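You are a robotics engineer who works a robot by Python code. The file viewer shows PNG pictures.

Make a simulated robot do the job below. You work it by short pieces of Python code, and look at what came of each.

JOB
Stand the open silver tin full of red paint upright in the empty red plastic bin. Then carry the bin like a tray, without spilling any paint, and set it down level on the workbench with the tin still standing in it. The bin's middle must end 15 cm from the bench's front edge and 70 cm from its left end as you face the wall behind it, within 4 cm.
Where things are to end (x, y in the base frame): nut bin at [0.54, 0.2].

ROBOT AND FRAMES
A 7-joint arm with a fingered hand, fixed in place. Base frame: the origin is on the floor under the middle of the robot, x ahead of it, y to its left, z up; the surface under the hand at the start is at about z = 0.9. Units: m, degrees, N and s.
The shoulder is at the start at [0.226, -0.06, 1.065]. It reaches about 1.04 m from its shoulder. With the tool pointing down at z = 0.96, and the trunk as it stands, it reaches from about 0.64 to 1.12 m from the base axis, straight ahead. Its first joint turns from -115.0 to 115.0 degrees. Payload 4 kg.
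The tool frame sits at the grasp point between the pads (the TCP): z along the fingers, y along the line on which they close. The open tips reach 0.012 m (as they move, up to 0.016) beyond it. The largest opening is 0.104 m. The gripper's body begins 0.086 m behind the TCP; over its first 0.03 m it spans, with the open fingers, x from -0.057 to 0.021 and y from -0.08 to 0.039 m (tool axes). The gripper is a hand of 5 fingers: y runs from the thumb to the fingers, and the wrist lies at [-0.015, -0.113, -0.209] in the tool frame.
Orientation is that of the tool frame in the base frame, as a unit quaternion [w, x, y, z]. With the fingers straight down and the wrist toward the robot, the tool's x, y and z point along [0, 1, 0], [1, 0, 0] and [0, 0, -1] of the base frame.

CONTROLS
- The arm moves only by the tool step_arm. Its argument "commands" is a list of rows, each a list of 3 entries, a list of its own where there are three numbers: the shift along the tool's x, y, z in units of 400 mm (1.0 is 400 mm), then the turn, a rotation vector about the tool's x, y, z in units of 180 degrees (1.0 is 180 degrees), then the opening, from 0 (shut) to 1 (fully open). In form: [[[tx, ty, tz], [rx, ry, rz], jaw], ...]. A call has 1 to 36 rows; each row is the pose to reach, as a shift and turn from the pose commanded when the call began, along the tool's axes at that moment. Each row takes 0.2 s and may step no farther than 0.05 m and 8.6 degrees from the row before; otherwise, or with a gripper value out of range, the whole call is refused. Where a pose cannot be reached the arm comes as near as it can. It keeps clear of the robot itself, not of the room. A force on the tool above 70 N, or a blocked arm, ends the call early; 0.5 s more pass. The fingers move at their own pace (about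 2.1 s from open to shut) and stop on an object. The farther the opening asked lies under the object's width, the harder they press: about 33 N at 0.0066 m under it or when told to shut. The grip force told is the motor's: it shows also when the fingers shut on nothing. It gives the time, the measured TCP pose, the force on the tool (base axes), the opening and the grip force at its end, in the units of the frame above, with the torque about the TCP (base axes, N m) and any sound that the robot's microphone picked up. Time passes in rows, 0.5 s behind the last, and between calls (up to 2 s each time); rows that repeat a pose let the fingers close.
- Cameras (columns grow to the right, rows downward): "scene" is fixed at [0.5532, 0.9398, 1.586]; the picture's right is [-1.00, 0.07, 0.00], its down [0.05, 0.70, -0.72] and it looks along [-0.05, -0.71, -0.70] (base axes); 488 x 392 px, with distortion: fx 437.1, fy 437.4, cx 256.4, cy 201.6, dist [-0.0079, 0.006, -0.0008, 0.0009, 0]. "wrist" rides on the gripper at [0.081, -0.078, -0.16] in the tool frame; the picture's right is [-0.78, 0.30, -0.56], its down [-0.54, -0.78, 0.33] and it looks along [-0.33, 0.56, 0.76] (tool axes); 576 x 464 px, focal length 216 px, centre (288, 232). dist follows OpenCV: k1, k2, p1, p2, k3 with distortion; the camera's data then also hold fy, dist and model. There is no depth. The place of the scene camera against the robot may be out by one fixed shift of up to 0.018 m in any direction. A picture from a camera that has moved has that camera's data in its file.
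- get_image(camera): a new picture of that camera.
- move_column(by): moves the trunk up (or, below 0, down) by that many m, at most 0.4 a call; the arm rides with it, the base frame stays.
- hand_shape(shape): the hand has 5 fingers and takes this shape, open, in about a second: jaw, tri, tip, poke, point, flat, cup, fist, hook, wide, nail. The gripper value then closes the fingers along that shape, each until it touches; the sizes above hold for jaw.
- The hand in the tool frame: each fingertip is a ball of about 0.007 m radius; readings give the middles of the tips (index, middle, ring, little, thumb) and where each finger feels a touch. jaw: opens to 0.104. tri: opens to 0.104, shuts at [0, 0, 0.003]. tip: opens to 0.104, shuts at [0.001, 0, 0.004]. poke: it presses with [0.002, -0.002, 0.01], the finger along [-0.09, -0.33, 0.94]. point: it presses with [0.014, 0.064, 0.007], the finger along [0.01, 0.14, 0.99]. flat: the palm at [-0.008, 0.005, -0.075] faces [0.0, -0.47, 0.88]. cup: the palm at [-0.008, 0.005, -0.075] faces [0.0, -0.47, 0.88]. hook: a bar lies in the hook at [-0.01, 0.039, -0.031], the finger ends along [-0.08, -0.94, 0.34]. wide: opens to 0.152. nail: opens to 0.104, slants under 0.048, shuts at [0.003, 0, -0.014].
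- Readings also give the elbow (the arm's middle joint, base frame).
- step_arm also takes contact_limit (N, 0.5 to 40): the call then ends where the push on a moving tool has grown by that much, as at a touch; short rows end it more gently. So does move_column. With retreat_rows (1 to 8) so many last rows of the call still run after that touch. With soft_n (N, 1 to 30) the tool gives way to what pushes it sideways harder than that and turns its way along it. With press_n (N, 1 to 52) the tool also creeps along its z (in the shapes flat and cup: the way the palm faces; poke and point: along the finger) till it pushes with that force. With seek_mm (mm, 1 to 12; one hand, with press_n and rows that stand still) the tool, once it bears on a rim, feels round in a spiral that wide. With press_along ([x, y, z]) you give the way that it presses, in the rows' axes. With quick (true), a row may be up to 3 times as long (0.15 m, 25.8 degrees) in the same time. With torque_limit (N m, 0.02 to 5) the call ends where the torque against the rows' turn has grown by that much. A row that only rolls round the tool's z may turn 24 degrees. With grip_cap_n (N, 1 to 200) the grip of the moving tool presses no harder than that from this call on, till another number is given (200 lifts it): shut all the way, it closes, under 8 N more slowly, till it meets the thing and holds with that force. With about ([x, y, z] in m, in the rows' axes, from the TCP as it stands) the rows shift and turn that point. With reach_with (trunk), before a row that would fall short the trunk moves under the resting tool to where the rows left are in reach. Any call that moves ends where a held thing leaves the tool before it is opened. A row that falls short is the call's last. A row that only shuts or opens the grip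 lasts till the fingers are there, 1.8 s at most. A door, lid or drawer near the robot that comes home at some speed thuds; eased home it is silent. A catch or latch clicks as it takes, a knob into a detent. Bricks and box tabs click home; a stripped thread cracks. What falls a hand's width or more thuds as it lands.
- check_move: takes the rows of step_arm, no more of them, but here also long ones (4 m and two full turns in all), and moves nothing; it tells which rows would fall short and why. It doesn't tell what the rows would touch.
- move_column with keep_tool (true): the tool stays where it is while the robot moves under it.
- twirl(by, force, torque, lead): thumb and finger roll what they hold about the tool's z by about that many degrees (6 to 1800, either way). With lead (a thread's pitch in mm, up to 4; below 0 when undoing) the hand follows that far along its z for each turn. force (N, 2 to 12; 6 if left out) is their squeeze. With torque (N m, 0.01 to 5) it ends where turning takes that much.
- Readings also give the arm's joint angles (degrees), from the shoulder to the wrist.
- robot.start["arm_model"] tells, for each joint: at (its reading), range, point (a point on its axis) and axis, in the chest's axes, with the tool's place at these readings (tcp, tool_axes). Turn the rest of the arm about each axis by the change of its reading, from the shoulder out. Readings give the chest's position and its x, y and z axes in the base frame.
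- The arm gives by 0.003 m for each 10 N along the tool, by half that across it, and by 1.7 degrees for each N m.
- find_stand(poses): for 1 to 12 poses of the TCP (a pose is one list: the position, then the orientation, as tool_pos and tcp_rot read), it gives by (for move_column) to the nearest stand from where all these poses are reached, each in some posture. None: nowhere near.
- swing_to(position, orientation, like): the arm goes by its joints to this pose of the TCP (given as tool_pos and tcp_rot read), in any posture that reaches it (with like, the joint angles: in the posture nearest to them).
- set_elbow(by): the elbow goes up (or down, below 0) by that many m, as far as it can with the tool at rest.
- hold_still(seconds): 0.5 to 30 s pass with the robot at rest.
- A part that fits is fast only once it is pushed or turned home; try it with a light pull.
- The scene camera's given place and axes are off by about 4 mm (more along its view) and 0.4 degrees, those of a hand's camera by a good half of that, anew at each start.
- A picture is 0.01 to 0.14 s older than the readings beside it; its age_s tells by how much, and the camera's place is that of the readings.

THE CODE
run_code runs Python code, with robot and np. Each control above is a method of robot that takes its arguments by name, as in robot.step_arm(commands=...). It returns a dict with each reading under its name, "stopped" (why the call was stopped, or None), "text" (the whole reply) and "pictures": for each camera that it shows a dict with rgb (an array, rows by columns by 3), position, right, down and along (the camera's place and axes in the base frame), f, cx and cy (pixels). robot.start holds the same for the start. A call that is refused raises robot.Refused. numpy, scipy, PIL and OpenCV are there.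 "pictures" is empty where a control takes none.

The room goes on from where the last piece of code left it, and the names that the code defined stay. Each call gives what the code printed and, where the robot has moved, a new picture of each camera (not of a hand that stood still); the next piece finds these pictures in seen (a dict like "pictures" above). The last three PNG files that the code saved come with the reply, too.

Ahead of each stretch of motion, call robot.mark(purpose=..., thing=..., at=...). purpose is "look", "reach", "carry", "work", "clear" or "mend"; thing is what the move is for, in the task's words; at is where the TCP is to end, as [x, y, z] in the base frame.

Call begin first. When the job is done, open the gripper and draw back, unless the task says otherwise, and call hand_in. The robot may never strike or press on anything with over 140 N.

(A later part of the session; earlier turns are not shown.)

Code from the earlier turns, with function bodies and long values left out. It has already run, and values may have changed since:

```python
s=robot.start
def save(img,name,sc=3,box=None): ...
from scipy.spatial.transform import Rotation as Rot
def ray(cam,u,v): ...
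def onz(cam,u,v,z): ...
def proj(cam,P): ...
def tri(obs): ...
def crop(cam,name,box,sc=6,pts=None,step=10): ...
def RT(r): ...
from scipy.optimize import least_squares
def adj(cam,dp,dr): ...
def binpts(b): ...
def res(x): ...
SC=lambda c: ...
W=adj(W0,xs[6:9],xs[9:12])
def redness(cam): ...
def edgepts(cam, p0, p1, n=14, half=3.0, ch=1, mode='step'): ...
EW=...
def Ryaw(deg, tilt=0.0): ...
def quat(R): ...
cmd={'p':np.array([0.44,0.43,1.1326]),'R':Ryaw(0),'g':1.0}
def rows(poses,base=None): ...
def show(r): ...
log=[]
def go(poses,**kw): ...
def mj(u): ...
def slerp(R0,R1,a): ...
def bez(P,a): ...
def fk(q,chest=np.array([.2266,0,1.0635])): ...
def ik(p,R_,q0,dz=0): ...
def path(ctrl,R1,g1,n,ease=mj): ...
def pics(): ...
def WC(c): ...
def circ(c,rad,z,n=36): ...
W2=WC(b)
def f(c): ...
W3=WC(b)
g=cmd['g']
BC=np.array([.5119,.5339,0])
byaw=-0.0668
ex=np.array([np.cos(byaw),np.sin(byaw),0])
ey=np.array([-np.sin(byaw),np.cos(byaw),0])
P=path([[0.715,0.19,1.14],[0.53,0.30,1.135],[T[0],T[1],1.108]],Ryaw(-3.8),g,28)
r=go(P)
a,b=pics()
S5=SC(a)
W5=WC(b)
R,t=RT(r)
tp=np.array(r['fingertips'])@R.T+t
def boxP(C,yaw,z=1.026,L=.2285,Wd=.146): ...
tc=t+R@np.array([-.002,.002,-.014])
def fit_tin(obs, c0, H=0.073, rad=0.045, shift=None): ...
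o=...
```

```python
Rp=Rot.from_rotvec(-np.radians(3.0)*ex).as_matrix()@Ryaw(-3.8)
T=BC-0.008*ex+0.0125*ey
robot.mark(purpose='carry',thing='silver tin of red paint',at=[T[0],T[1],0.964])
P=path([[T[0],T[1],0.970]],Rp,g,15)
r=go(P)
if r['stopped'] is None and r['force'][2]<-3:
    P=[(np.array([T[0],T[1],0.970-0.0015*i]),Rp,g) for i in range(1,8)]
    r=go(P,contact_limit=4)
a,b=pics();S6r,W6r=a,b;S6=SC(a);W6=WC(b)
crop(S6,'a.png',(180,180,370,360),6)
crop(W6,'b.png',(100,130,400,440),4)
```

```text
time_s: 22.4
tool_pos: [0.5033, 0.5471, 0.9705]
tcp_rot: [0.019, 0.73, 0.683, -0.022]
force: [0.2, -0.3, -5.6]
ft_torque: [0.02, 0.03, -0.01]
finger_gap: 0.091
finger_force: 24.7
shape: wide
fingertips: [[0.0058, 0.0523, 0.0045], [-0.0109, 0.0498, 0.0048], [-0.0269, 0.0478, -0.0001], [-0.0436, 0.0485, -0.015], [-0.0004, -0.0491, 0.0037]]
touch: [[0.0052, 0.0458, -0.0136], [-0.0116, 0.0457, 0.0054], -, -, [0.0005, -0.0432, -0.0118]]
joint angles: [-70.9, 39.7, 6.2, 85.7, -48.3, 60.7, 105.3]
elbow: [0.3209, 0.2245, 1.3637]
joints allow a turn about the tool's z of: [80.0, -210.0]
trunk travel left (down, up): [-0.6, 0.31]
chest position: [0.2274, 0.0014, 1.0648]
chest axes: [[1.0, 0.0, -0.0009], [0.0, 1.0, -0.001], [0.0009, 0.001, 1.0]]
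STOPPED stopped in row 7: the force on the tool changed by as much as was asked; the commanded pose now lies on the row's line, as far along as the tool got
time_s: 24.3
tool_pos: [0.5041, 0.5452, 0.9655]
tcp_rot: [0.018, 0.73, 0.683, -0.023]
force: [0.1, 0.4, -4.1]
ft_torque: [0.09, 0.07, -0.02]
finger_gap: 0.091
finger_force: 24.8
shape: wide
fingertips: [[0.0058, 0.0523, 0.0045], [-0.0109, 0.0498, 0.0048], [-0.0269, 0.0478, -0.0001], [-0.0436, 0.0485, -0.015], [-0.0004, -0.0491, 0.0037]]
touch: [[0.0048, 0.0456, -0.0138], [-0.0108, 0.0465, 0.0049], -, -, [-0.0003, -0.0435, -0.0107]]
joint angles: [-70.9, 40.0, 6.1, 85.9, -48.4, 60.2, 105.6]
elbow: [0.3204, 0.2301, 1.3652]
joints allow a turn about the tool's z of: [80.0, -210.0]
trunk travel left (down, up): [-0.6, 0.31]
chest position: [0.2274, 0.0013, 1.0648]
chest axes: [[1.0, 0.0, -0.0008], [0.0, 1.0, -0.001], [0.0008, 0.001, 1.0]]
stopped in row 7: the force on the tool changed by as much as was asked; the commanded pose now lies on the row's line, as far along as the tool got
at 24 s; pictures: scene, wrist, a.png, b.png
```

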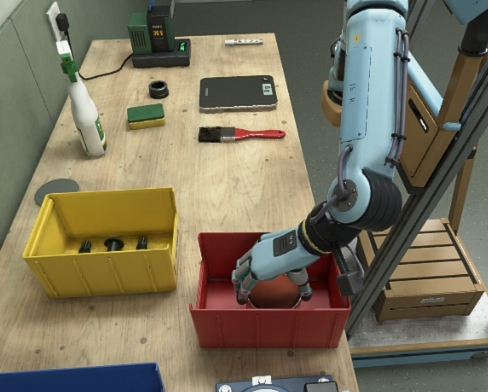

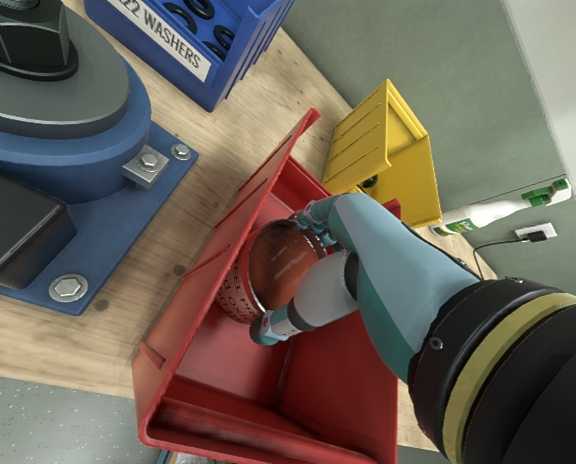

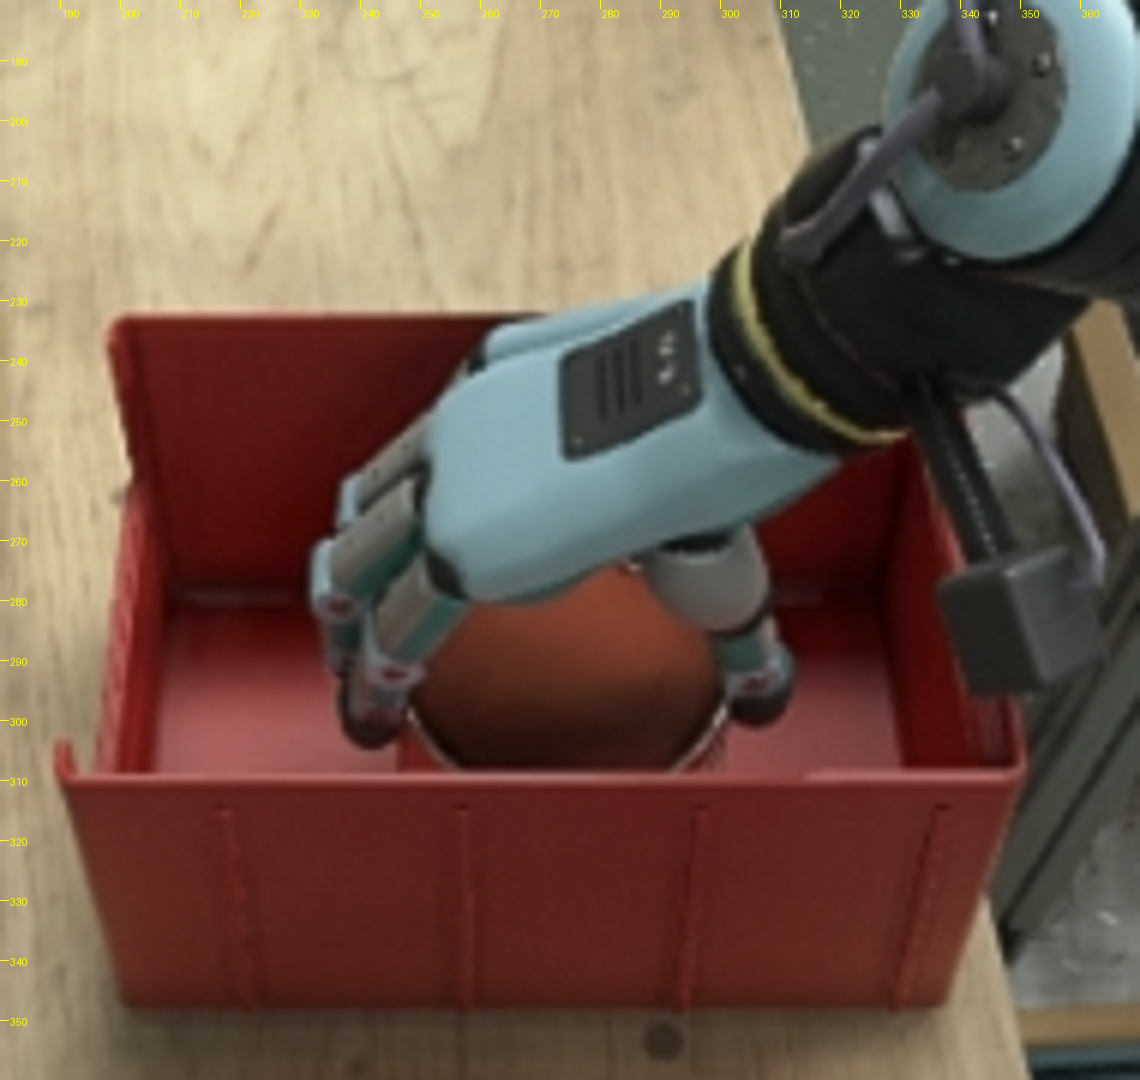

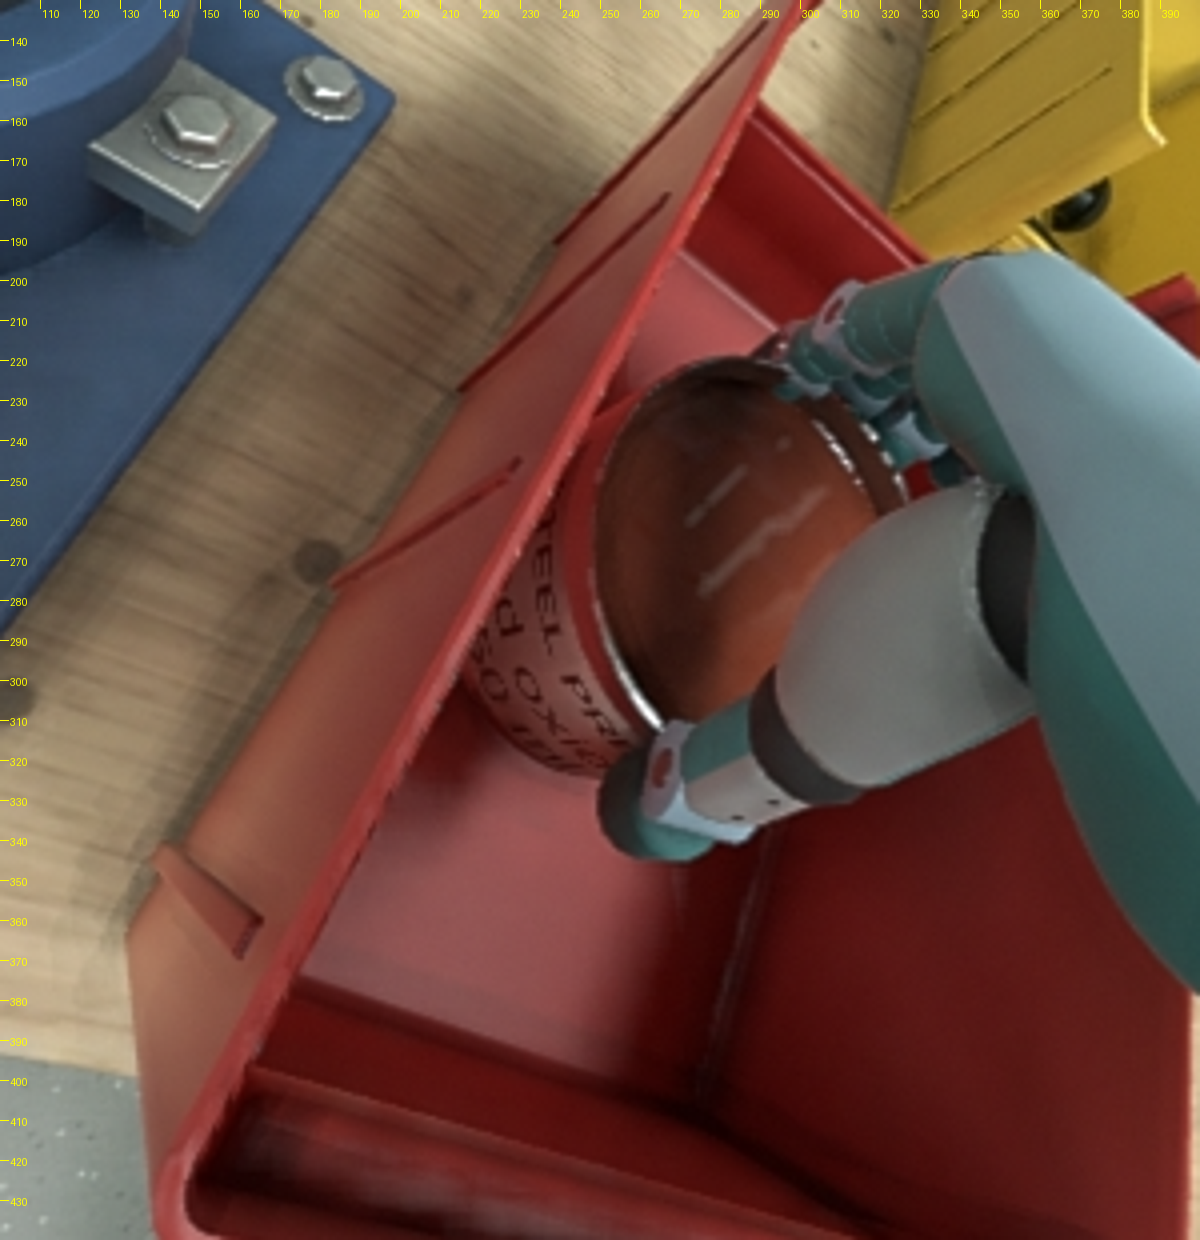

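```python
p0=cmd['p'].copy();R0_=cmd['R'].copy()
robot.mark(purpose='clear',thing='silver tin of red paint',at=[p0[0],p0[1],1.0])
pd=p0+[0,0,-0.0015]
P=[(pd,R0_,g),(pd,R0_,g)]+[(pd,R0_,w/0.152) for w in(0.085,0.090,0.095,0.103,0.113)]
r=go(P)
a,b=pics();S7,W7=SC(a),WC(b)
def Rpin(tilt,yaw=np.degrees(byaw)+90):
    # hand's top leans to the finger side by 'tilt' deg
    return Ryaw(yaw,tilt)
print(Rpin(15).round(3))
```

```text
time_s: 27.2
tool_pos: [0.5033, 0.5458, 0.9637]
tcp_rot: [0.019, 0.73, 0.683, -0.022]
force: [-0.2, 0.4, 0.0]
mean force: [1.36, 0.22, 0.54]
ft_torque: [0.03, -0.01, 0.0]
finger_gap: 0.1136
finger_force: 0.1
shape: wide
fingertips: [[0.0057, 0.0637, 0.0004], [-0.0116, 0.064, 0.0011], [-0.0268, 0.0642, -0.0027], [-0.0425, 0.06, -0.0212], [0.0004, -0.064, -0.0008]]
joint angles: [-71.1, 40.1, 6.0, 86.0, -48.5, 60.1, 105.8]
elbow: [0.3204, 0.2301, 1.3652]
joints allow a turn about the tool's z of: [80.0, -210.0]
trunk travel left (down, up): [-0.6, 0.31]
chest position: [0.2273, 0.0012, 1.0649]
chest axes: [[1.0, 0.0, -0.0007], [0.0, 1.0, -0.0008], [0.0007, 0.0008, 1.0]]
[[-0.998  0.064 -0.017]
 [ 0.067  0.964 -0.258]
 [ 0.    -0.259 -0.966]]
at 27 s; pictures: scene, wrist
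```

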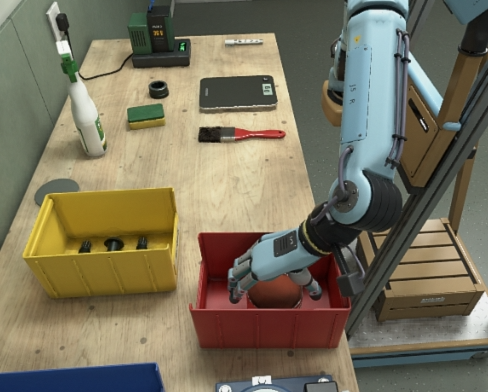

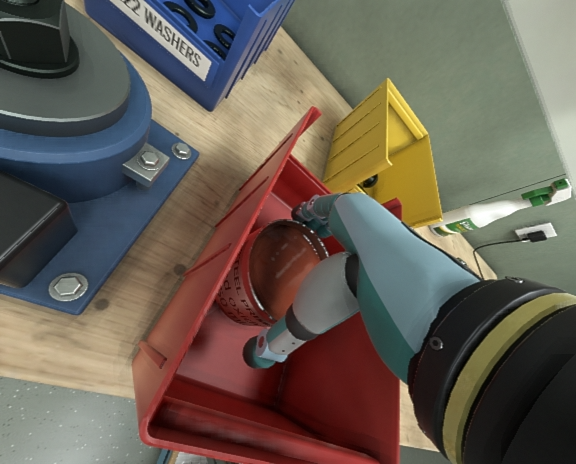

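```python
def ss(u):u=np.clip(u,0,1);return u*u*(3-2*u)
A0=-0.008
Wl=BC+A0*ex+0.0715*ey
p0=cmd['p'].copy();R0_=cmd['R'].copy();R1=Rpin(12)
P=[];N=24
for i in range(1,N+1):
    z=p0[2]+(1.072-p0[2])*ss(i/10)-0.020*ss((i-14)/10)
    e=ss((i-6)/18);p=p0+(Wl-p0)*e;p[2]=z
    w=0.113-(0.113-0.036)*np.clip((i-5)/9,0,1)
    P.append((p,slerp(R0_,R1,e),w/0.152))
for p,R_,gg in P[::2]:
    w=gg*.152;tt=np.array([[0,w/2+.007,.004],[0,-w/2-.007,.004],[-.028,w/2+.007,0]])@R_.T+p
    print(p.round(3),round(w,3),'b',((tt-BC)@ey).round(3),'low',(tt[:,2]-.009).round(3))
c=robot.check_move(commands=rows(P));print(c['text'])
if c['text'].startswith('every row'):
    robot.mark(purpose='reach',thing='red plastic bin',at=[Wl[0],Wl[1],0.99])
    r=go(P)
    a,b=pics();S8r,W8r=a,b;S8=SC(a);W8=WC(b)
    R,t=RT(r);tp=np.array(r['fingertips'])@R.T+t
    crop(S8,'a.png',(180,170,370,360),6,proj(S8,tp))
    crop(W8,'b.png',(120,130,440,440),4,proj(W8,np.vstack([boxP(BC,byaw),tp])))
```

```text
[0.504 0.545 0.967] 0.113 b [ 0.011  0.011 -0.017] low [0.954 0.954 0.959]
[0.504 0.545 0.987] 0.113 b [ 0.011  0.011 -0.017] low [0.974 0.975 0.98 ]
[0.504 0.545 1.018] 0.113 b [ 0.011  0.011 -0.017] low [1.005 1.005 1.01 ]
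[0.504 0.546 1.049] 0.096 b [ 0.012  0.01  -0.016] low [1.035 1.036 1.041]
[0.504 0.55  1.069] 0.079 b [ 0.02   0.01  -0.007] low [1.055 1.057 1.061]
[0.505 0.557 1.072] 0.062 b [0.033 0.011 0.006] low [1.057 1.061 1.063]
[0.506 0.566 1.072] 0.045 b [0.045 0.016 0.022] low [1.057 1.061 1.063]
[0.506 0.575 1.071] 0.036 b [0.058 0.023 0.039] low [1.056 1.061 1.061]
[0.507 0.585 1.068] 0.036 b [0.072 0.029 0.058] low [1.051 1.059 1.056]
[0.508 0.594 1.062] 0.036 b [0.083 0.036 0.075] low [1.045 1.054 1.049]
[0.508 0.601 1.056] 0.036 b [0.091 0.042 0.088] low [1.038 1.048 1.043]
[0.509 0.605 1.053] 0.036 b [0.095 0.046 0.095] low [1.034 1.045 1.038]
every row is in reach
fingertips at the last pose, as now bent (base frame): [[0.506, 0.669, 1.038], [0.524, 0.668, 1.037], [0.539, 0.668, 1.041], [0.555, 0.666, 1.06], [0.504, 0.544, 1.065]]
time_s: 32.4
tool_pos: [0.5093, 0.6068, 1.0513]
tcp_rot: [0.0, 0.035, 0.994, -0.102]
force: [0.6, 0.3, 0.6]
ft_torque: [-0.01, 0.01, -0.03]
finger_gap: 0.0375
finger_force: 0.1
shape: wide
fingertips: [[0.0055, 0.025, 0.0034], [-0.0111, 0.0252, 0.0043], [-0.027, 0.0259, -0.0004], [-0.0434, 0.0285, -0.0116], [-0.0009, -0.0246, 0.0032]]
joint angles: [-39.8, 45.4, 45.4, 71.5, -30.9, 50.1, -2.6]
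elbow: [0.4532, 0.1695, 1.3408]
joints allow a turn about the tool's z of: [120.0, -60.0]
trunk travel left (down, up): [-0.6, 0.31]
chest position: [0.2273, 0.0012, 1.0642]
chest axes: [[1.0, 0.0, -0.0009], [0.0, 1.0, -0.0008], [0.0009, 0.0008, 1.0]]
at 32 s; pictures: scene, wrist, a.png, b.png
```

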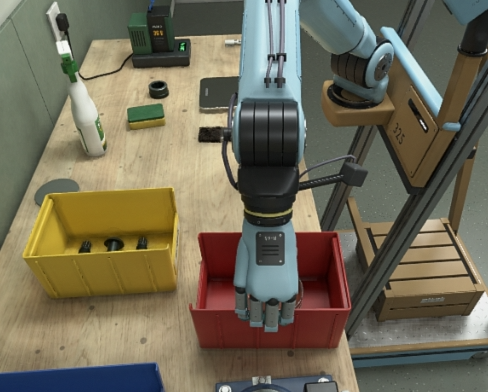

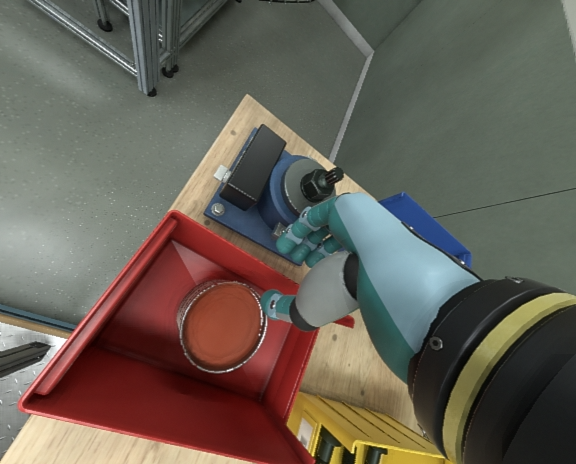

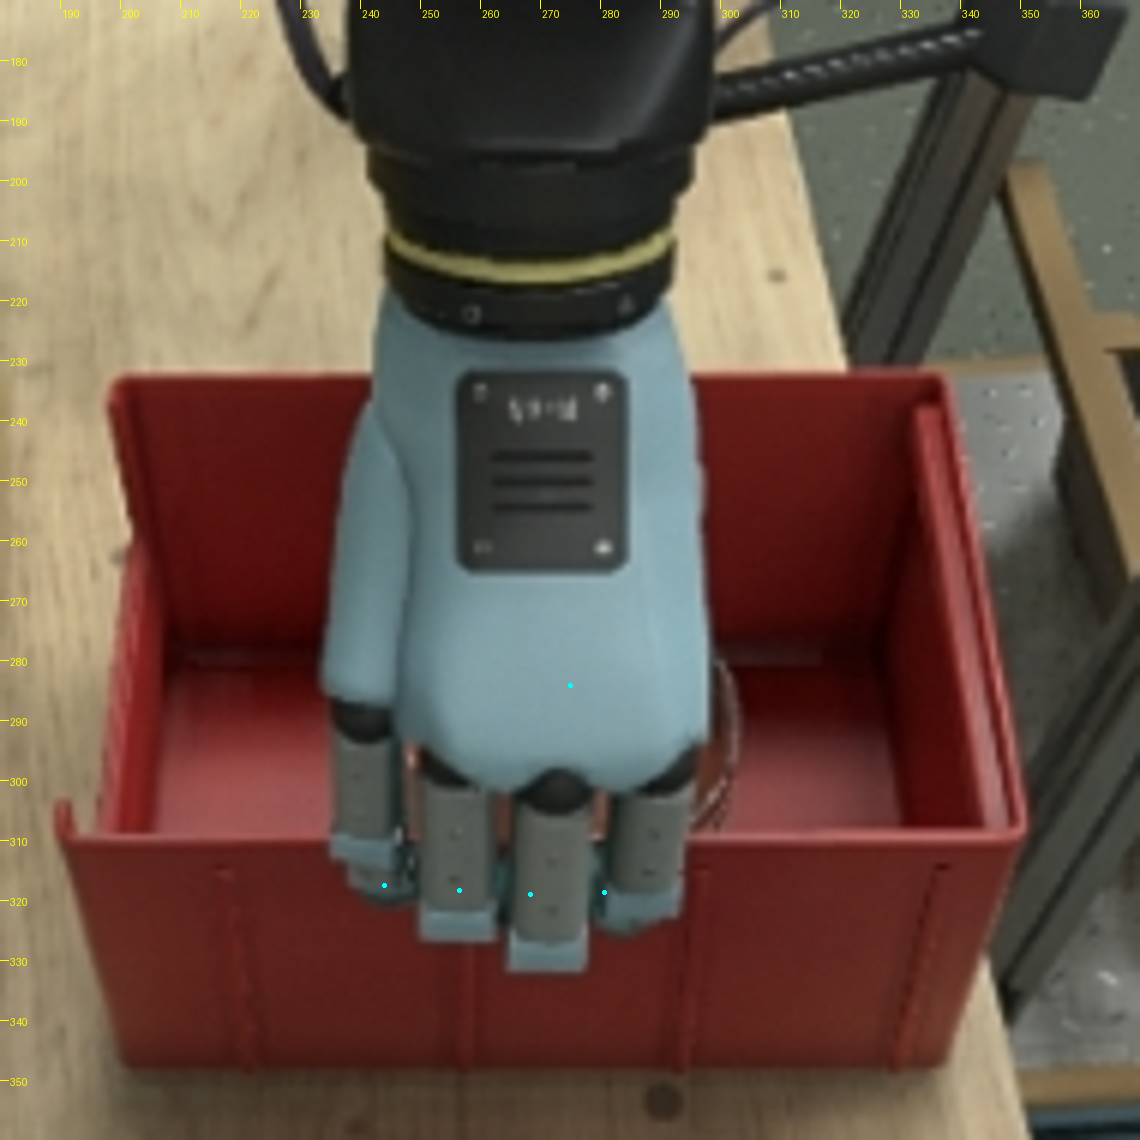

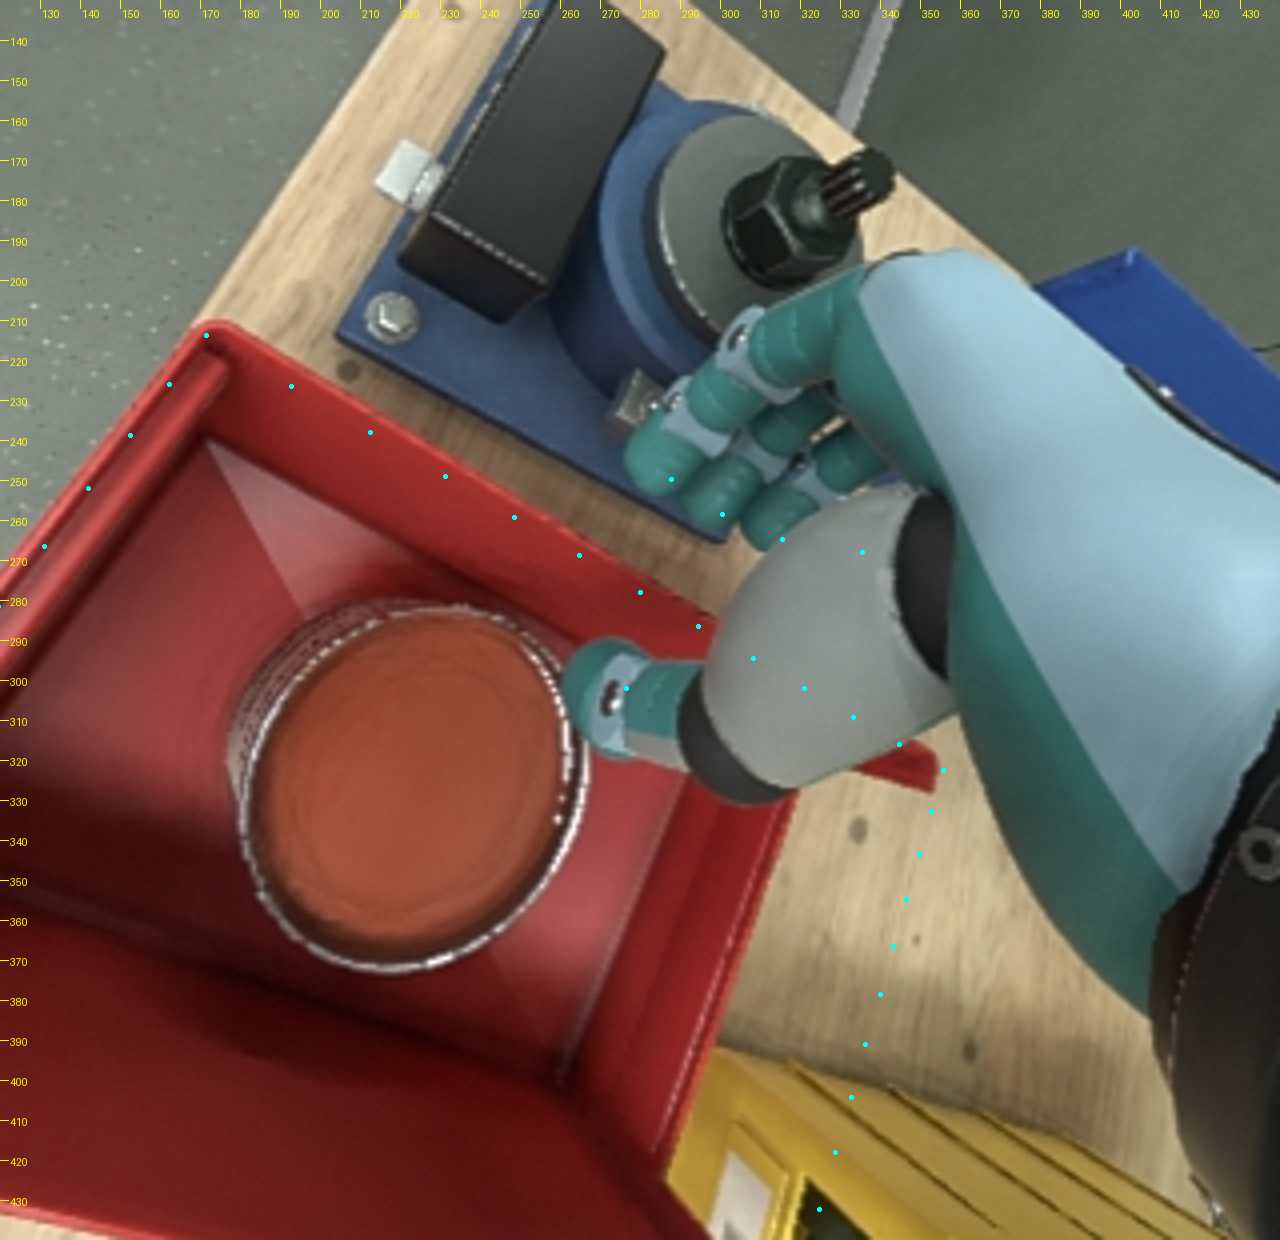

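```python
def ontoolx(cam,r,uv,x):
    R_,t_=RT(r);o_,d_=ray(cam,*uv);o_=(o_-t_)@R_;d_=d_@R_;return (o_+d_*(x-o_[0])/d_[0]).round(4)
r8=r
for nm,cam,rr,ip,mcp,dip,pip in [('0.104',W,s,(263.3,328.7),(301,316),(295.5,215.5),(307,210)),('0.117',W2,log[1],(261.5,346.5),(302,323),(301,206),(312,200.5)),('0.089',W3,log[2],(265,322.5),(301,314),(295,216),(307.5,207.5)),('0.0375',W8,r8,(273,304.5),(303,316),(288.5,230.5),(305,214))]:
    print(nm,'tIP',ontoolx(cam,rr,ip,.0075),'tMCP',ontoolx(cam,rr,mcp,0.002),'iDIP',ontoolx(cam,rr,dip,.0145),'iPIP',ontoolx(cam,rr,pip,.016),'tips',rr['fingertips'][0],rr['fingertips'][4])
crop(W8,'a.png',(250,190,370,340),9)
crop(W8,'b.png',(10,195,330,464),5)
```

```text
0.104 tIP [ 0.0075 -0.053  -0.0133] tMCP [ 0.002  -0.0431 -0.0452] iDIP [ 0.0145  0.0481 -0.0128] iPIP [ 0.016   0.0418 -0.0344] tips [0.006, 0.0581, 0.0028] [-0.0007, -0.0595, 0.0016]
0.117 tIP [ 0.0075 -0.0644 -0.024 ] tMCP [ 0.002 -0.048 -0.052] iDIP [ 0.0145  0.055  -0.0221] iPIP [ 0.016   0.0483 -0.0422] tips [0.0062, 0.0653, -0.0015] [-0.0004, -0.0654, -0.0016]
0.089 tIP [ 0.0075 -0.0488 -0.0127] tMCP [ 0.002  -0.0419 -0.045 ] iDIP [ 0.0145  0.0485 -0.0119] iPIP [ 0.016   0.0457 -0.0338] tips [0.0066, 0.0505, 0.0036] [-0.0005, -0.0486, 0.0037]
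0.0375 tIP [ 0.0075 -0.0313 -0.0086] tMCP [ 0.002  -0.0392 -0.043 ] iDIP [ 0.0145  0.0408 -0.0016] iPIP [ 0.016   0.0482 -0.0263] tips [0.0055, 0.025, 0.0034] [-0.0009, -0.0246, 0.0032]
at 32 s; pictures: a.png, b.png
```

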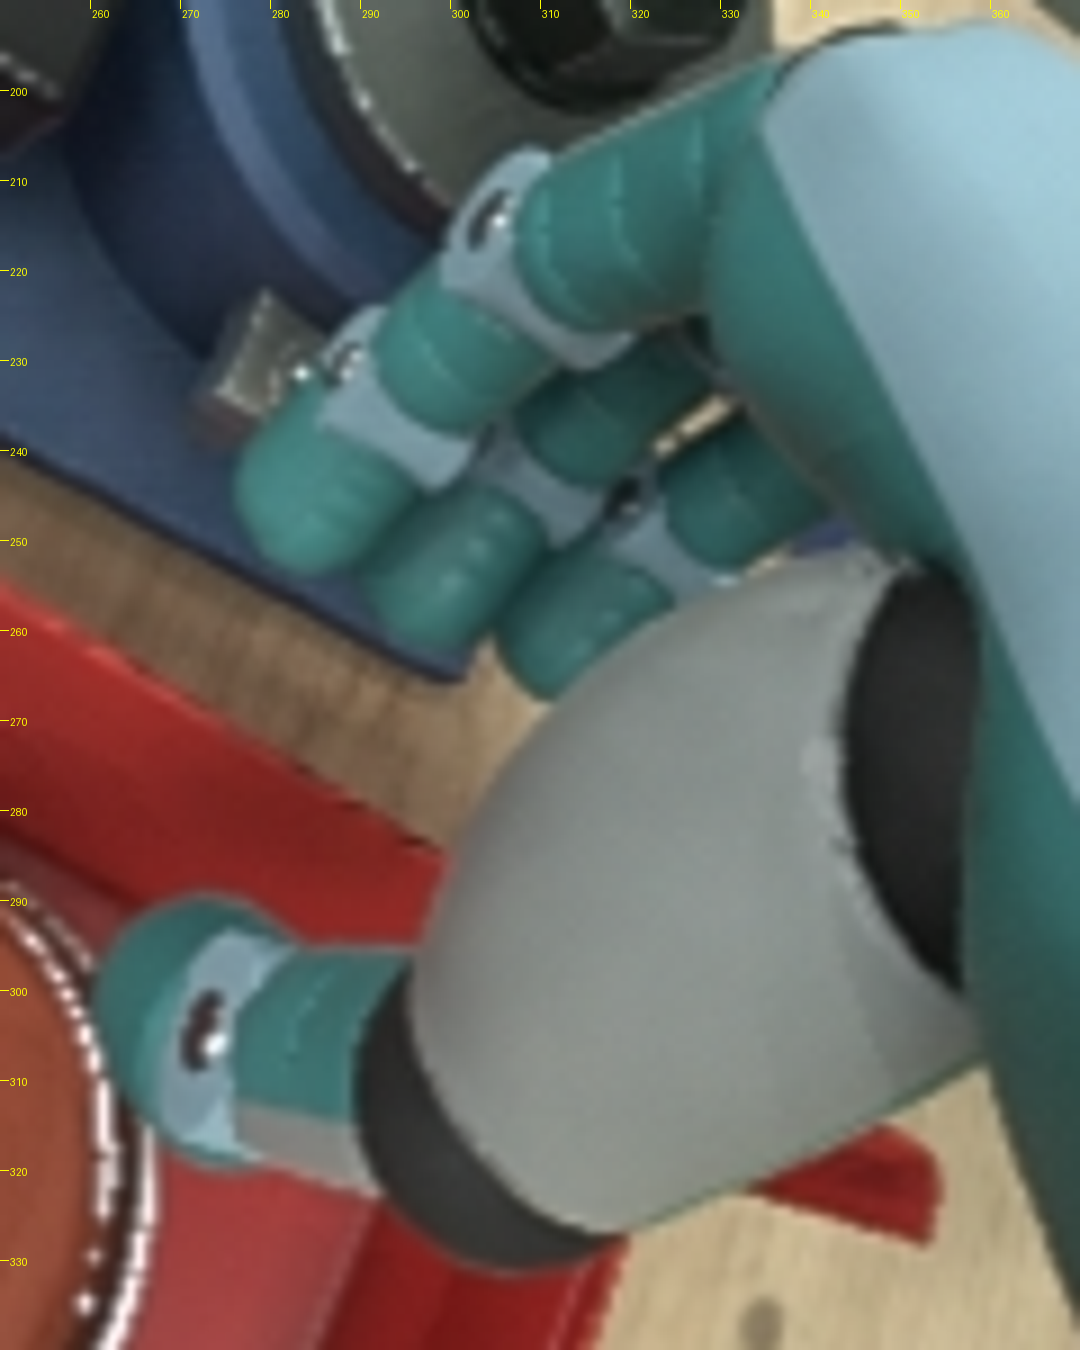

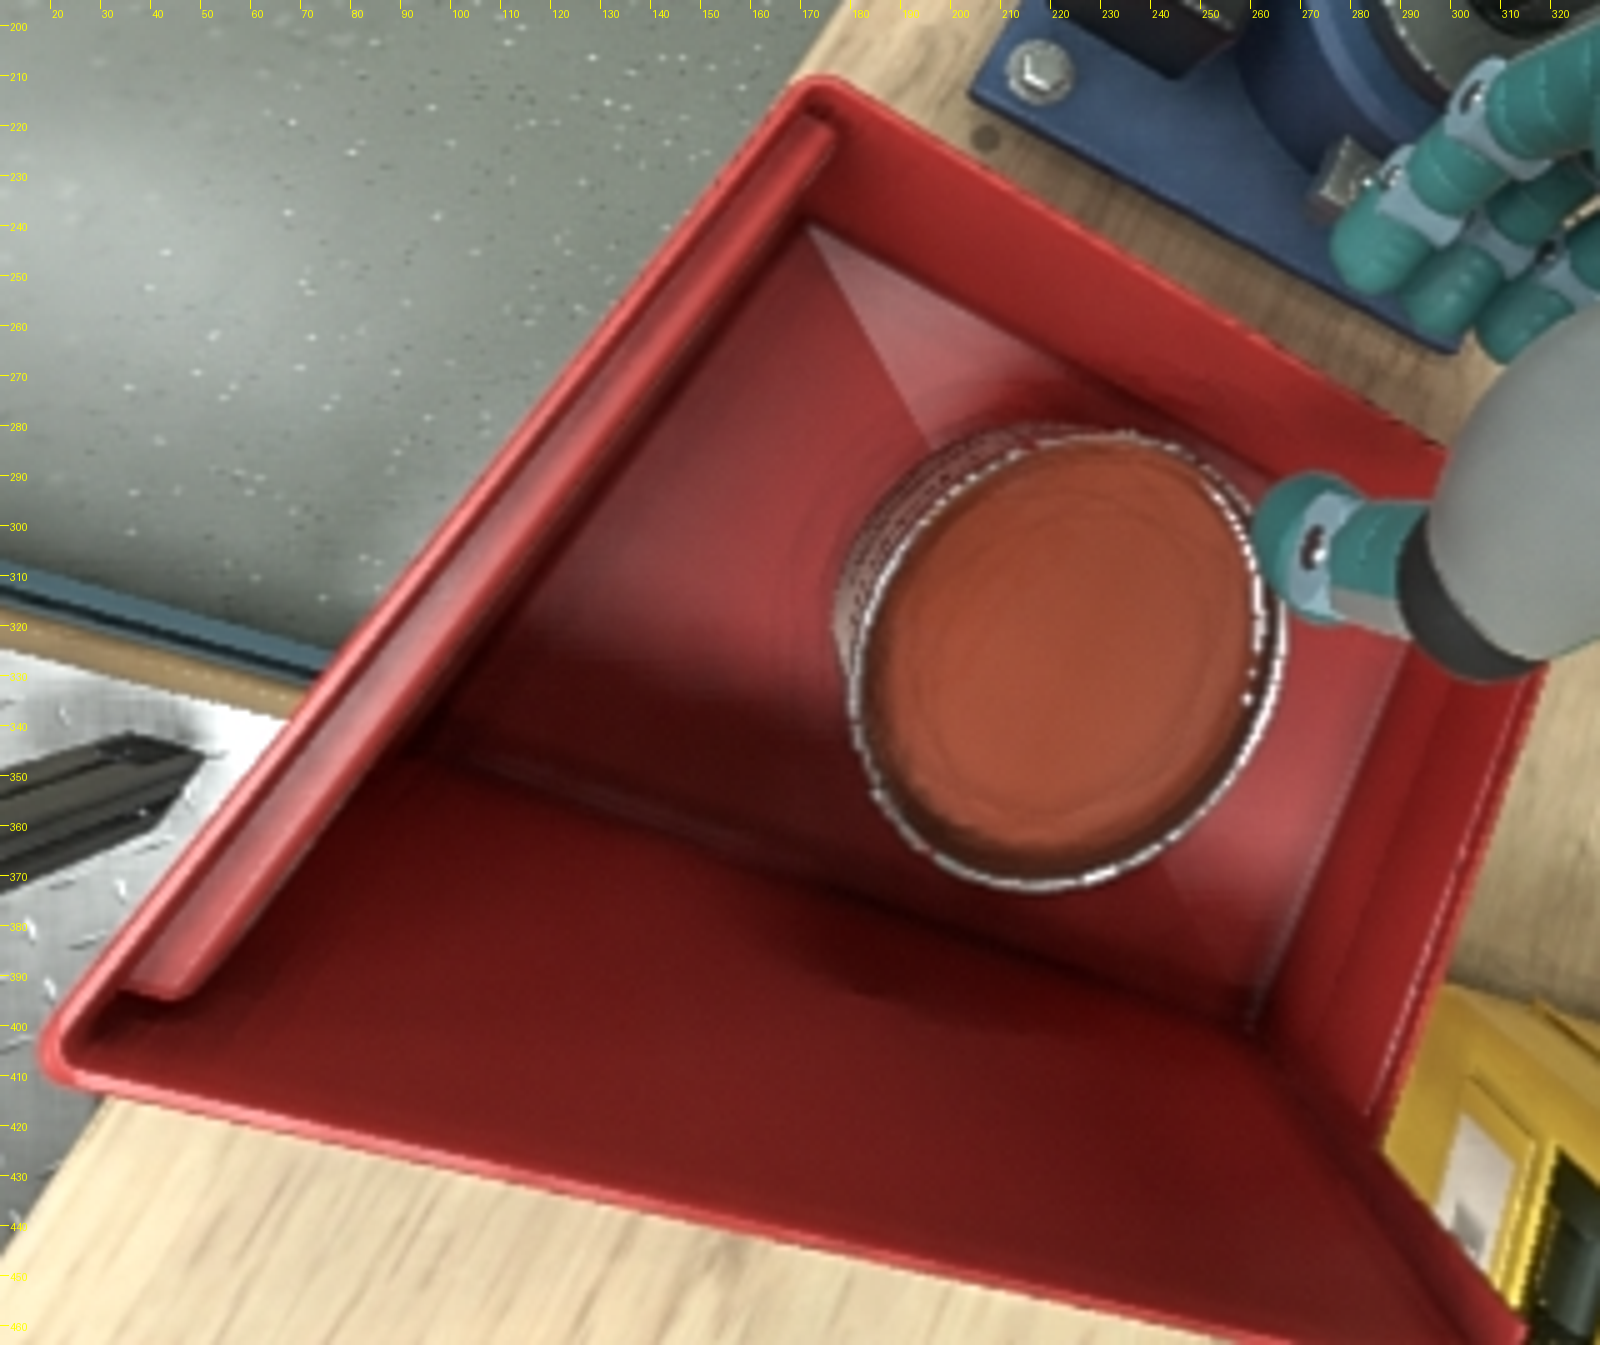

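```python
print('clamp bolt',tri([(W,94,148.5),(W5,141,228),(W6,149,160)]))
print('black box corner',tri([(W,39,164),(W5,97,264),(W6,68,205),(W8,256,200.5)]))
print('plate bolt',tri([(W,44,212.5),(W5,98,304.5),(W6,68,288),(W8,218,209)]))
print('stud top',tri([(W,7,50),(W5,63,155),(W8,337.5,173.5)]))
# +y wall outer top edge seen from several sides
E={'W0':(W,np.vstack([EW['pT'],EW['pT2']])),
   'W8':(W8,edgepts(W8r,(186,216),(285,276.5),n=16,ch=1)),
   'W5':(W5,np.array([(240.5,187.5),(230,202.5),(182,280),(170,298.5),(140,345)])),
   }
for z in(1.022,1.026,1.030):
    print(z,{k:np.round(np.mean([(onz(c_,*uv,z)-BC)@ey for uv in e]),4) for k,(c_,e) in E.items()},
      'W6 mid',np.round([(onz(W6,*uv,z)-BC)@ey for uv in [(281,167),(250,226),(212,295),(175,363)]],4),
      'W8 -y',np.round([(onz(W8,*uv,z)-BC)@ey for uv in [(40,414.5),(150,440),(240,460.5)]],4),
      'W8 near',np.round([(onz(W8,*uv,z)-BC)@ex for uv in [(163,217),(100,298),(30,387.5)]],4))
print(np.round([[(onz(W8,*uv,1.027)-BC)@ex,(onz(W8,*uv,1.027)-BC)@ey] for uv in E['W8'][1]],4).T)
rim8=[(180.3,336),(184.5,315),(194.5,299.5),(213,285.7),(236,281.8),(252,288),(266.5,322),(262.5,338),(248,359),(230,370.3),(213,372),(195,366),(185,354)]
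for z in(.976,.9785,.981):
    Pp=np.array([onz(W8,*uv,z) for uv in rim8])[:,:2]
    f_=least_squares(lambda c:np.linalg.norm(Pp-c[:2],axis=1)-c[2],[*Pp.mean(0),.04]);c_=np.r_[f_.x[:2],0]
    print(z,f_.x.round(4),'a,b',round((c_-BC)@ex,4),round((c_-BC)@ey,4))
# fixture rings
for z in(.95,.96,.97,.98):
    print(z,'blue edge',[onz(c_,*uv,z)[:2].round(3) for c_,uv in [(W8,(271,195)),(W5,(140,215)),(W6,(146,120))]],'grey',[onz(c_,*uv,z)[:2].round(3) for c_,uv in [(W8,(285,195)),(W5,(128,200)),(W6,(128,85))]])
```

```text
clamp bolt (array([0.53490192, 0.67836326, 0.95611169]), [np.float64(0.001), np.float64(0.0015), np.float64(0.0005)])
black box corner (array([0.47191092, 0.68694653, 0.97818112]), [np.float64(0.0018), np.float64(0.0012), np.float64(0.0024), np.float64(0.0032)])
plate bolt (array([0.44025471, 0.6725013 , 0.92001   ]), [np.float64(0.0019), np.float64(0.0003), np.float64(0.0015), np.float64(0.0028)])
stud top (array([0.53467889, 0.74860995, 1.03752451]), [np.float64(0.0022), np.float64(0.0013), np.float64(0.0027)])
1.022 {'W0': np.float64(0.0742), 'W8': np.float64(0.0777), 'W5': np.float64(0.0745)} W6 mid [0.0718 0.0722 0.0731 0.0736] W8 -y [-0.0697 -0.0709 -0.072 ] W8 near [-0.1184 -0.1182 -0.1181]
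1.026 {'W0': np.float64(0.0726), 'W8': np.float64(0.0768), 'W5': np.float64(0.0747)} W6 mid [0.073  0.0733 0.0742 0.0746] W8 -y [-0.0677 -0.0689 -0.0699] W8 near [-0.1179 -0.1177 -0.1176]
1.03 {'W0': np.float64(0.071), 'W8': np.float64(0.0758), 'W5': np.float64(0.075)} W6 mid [0.0741 0.0744 0.0752 0.0757] W8 -y [-0.0658 -0.0669 -0.0679] W8 near [-0.1174 -0.1172 -0.1171]
[[-0.1045 -0.0984 -0.0922 -0.0858 -0.0793 -0.0726 -0.0658 -0.0589 -0.0518
  -0.0445 -0.037  -0.0292 -0.0212 -0.0133 -0.0048  0.0038]
 [ 0.078   0.078   0.0779  0.076   0.0759  0.076   0.0758  0.0758  0.0756
   0.0757  0.0755  0.0771  0.0778  0.0753  0.0771  0.0773]]
0.976 [0.5024 0.5461 0.0454] a,b -0.0103 0.0115
0.9785 [0.5016 0.5463 0.045 ] a,b -0.0111 0.0117
0.981 [0.5007 0.5466 0.0445] a,b -0.012 0.0119
0.95 blue edge [array([0.491, 0.723]), array([0.551, 0.69 ]), array([0.57, 0.7 ])] grey [array([0.511, 0.737]), array([0.562, 0.712]), array([0.589, 0.725])]
0.96 blue edge [array([0.489, 0.718]), array([0.547, 0.688]), array([0.562, 0.696])] grey [array([0.508, 0.731]), array([0.558, 0.709]), array([0.58, 0.72])]
0.97 blue edge [array([0.486, 0.712]), array([0.543, 0.687]), array([0.554, 0.692])] grey [array([0.504, 0.725]), array([0.554, 0.707]), array([0.571, 0.715])]
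0.98 blue edge [array([0.483, 0.707]), array([0.54 , 0.685]), array([0.546, 0.689])] grey [array([0.501, 0.718]), array([0.55 , 0.704]), array([0.562, 0.71 ])]
at 32 s; pictures: none, as the robot has not moved
```

```python
A0=-0.011
Gp=BC+A0*ex+0.0740*ey;Gp[2]=0.9915
R1=Rpin(32)
P=path([Gp],R1,0.036/0.152,12,ease=ss)
P=[(p,R_,0.029/0.152) for p,R_,_ in P]
End=np.array([0.531,0.272,0.9915])
chk=P+[(Gp+[0,0,.03],R1,0),(np.array([.506,.42,1.02]),Rpin(32,88),0),(End+[0,0,.03],Rpin(32,90),0),(End,Rpin(32,90),0),(End+[0,0,.13],Rpin(32,90),0)]
c=robot.check_move(commands=rows(chk));print(c['text'])
if c['text'].startswith('every row'):
    robot.mark(purpose='reach',thing='red plastic bin',at=list(Gp))
    r=go(P,contact_limit=6)
    a,b=pics();S9r,W9r=a,b;S9=SC(a);W9=WC(b)
    R,t=RT(r);tp=np.array(r['fingertips'])@R.T+t;print(tp.round(4),((tp-BC)@ey).round(4))
    crop(S9,'a.png',(180,200,370,392),6,proj(S9,tp))
    crop(W9,'b.png',(120,130,440,440),4,proj(W9,np.vstack([boxP(BC+.003*ey-.003*ex,byaw),tp])))
```

```text
every row is in reach
fingertips at the last pose, as now bent (base frame): [[0.524, 0.292, 1.103], [0.541, 0.292, 1.103], [0.557, 0.294, 1.106], [0.573, 0.302, 1.115], [0.53, 0.249, 1.13]]
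time_s: 35.8
tool_pos: [0.5045, 0.6104, 0.9918]
tcp_rot: [-0.008, 0.034, 0.962, -0.272]
force: [0.3, -1.3, 0.3]
ft_torque: [-0.02, -0.02, -0.01]
finger_gap: 0.0295
finger_force: 0.1
shape: wide
fingertips: [[0.0067, 0.0221, 0.0033], [-0.0114, 0.0217, 0.0042], [-0.0265, 0.0214, 0.0003], [-0.0429, 0.0248, -0.012], [-0.0005, -0.0227, 0.003]]
joint angles: [-51.8, 58.2, 38.8, 50.2, -32.6, 74.6, -5.0]
elbow: [0.4391, 0.2518, 1.2618]
joints allow a turn about the tool's z of: [90.0, -30.0]
trunk travel left (down, up): [-0.6, 0.31]
chest position: [0.2273, 0.0014, 1.0642]
chest axes: [[1.0, 0.0, -0.0009], [0.0, 1.0, -0.001], [0.0009, 0.001, 1.0]]
[[0.4991 0.6279 0.9774]
 [0.5171 0.6259 0.9769]
 [0.5322 0.6266 0.9804]
 [0.5492 0.6348 0.9892]
 [0.5035 0.5895 1.0011]] [0.093  0.0921 0.0938 0.1031 0.0549]
at 36 s; pictures: scene, wrist, a.png, b.png
```

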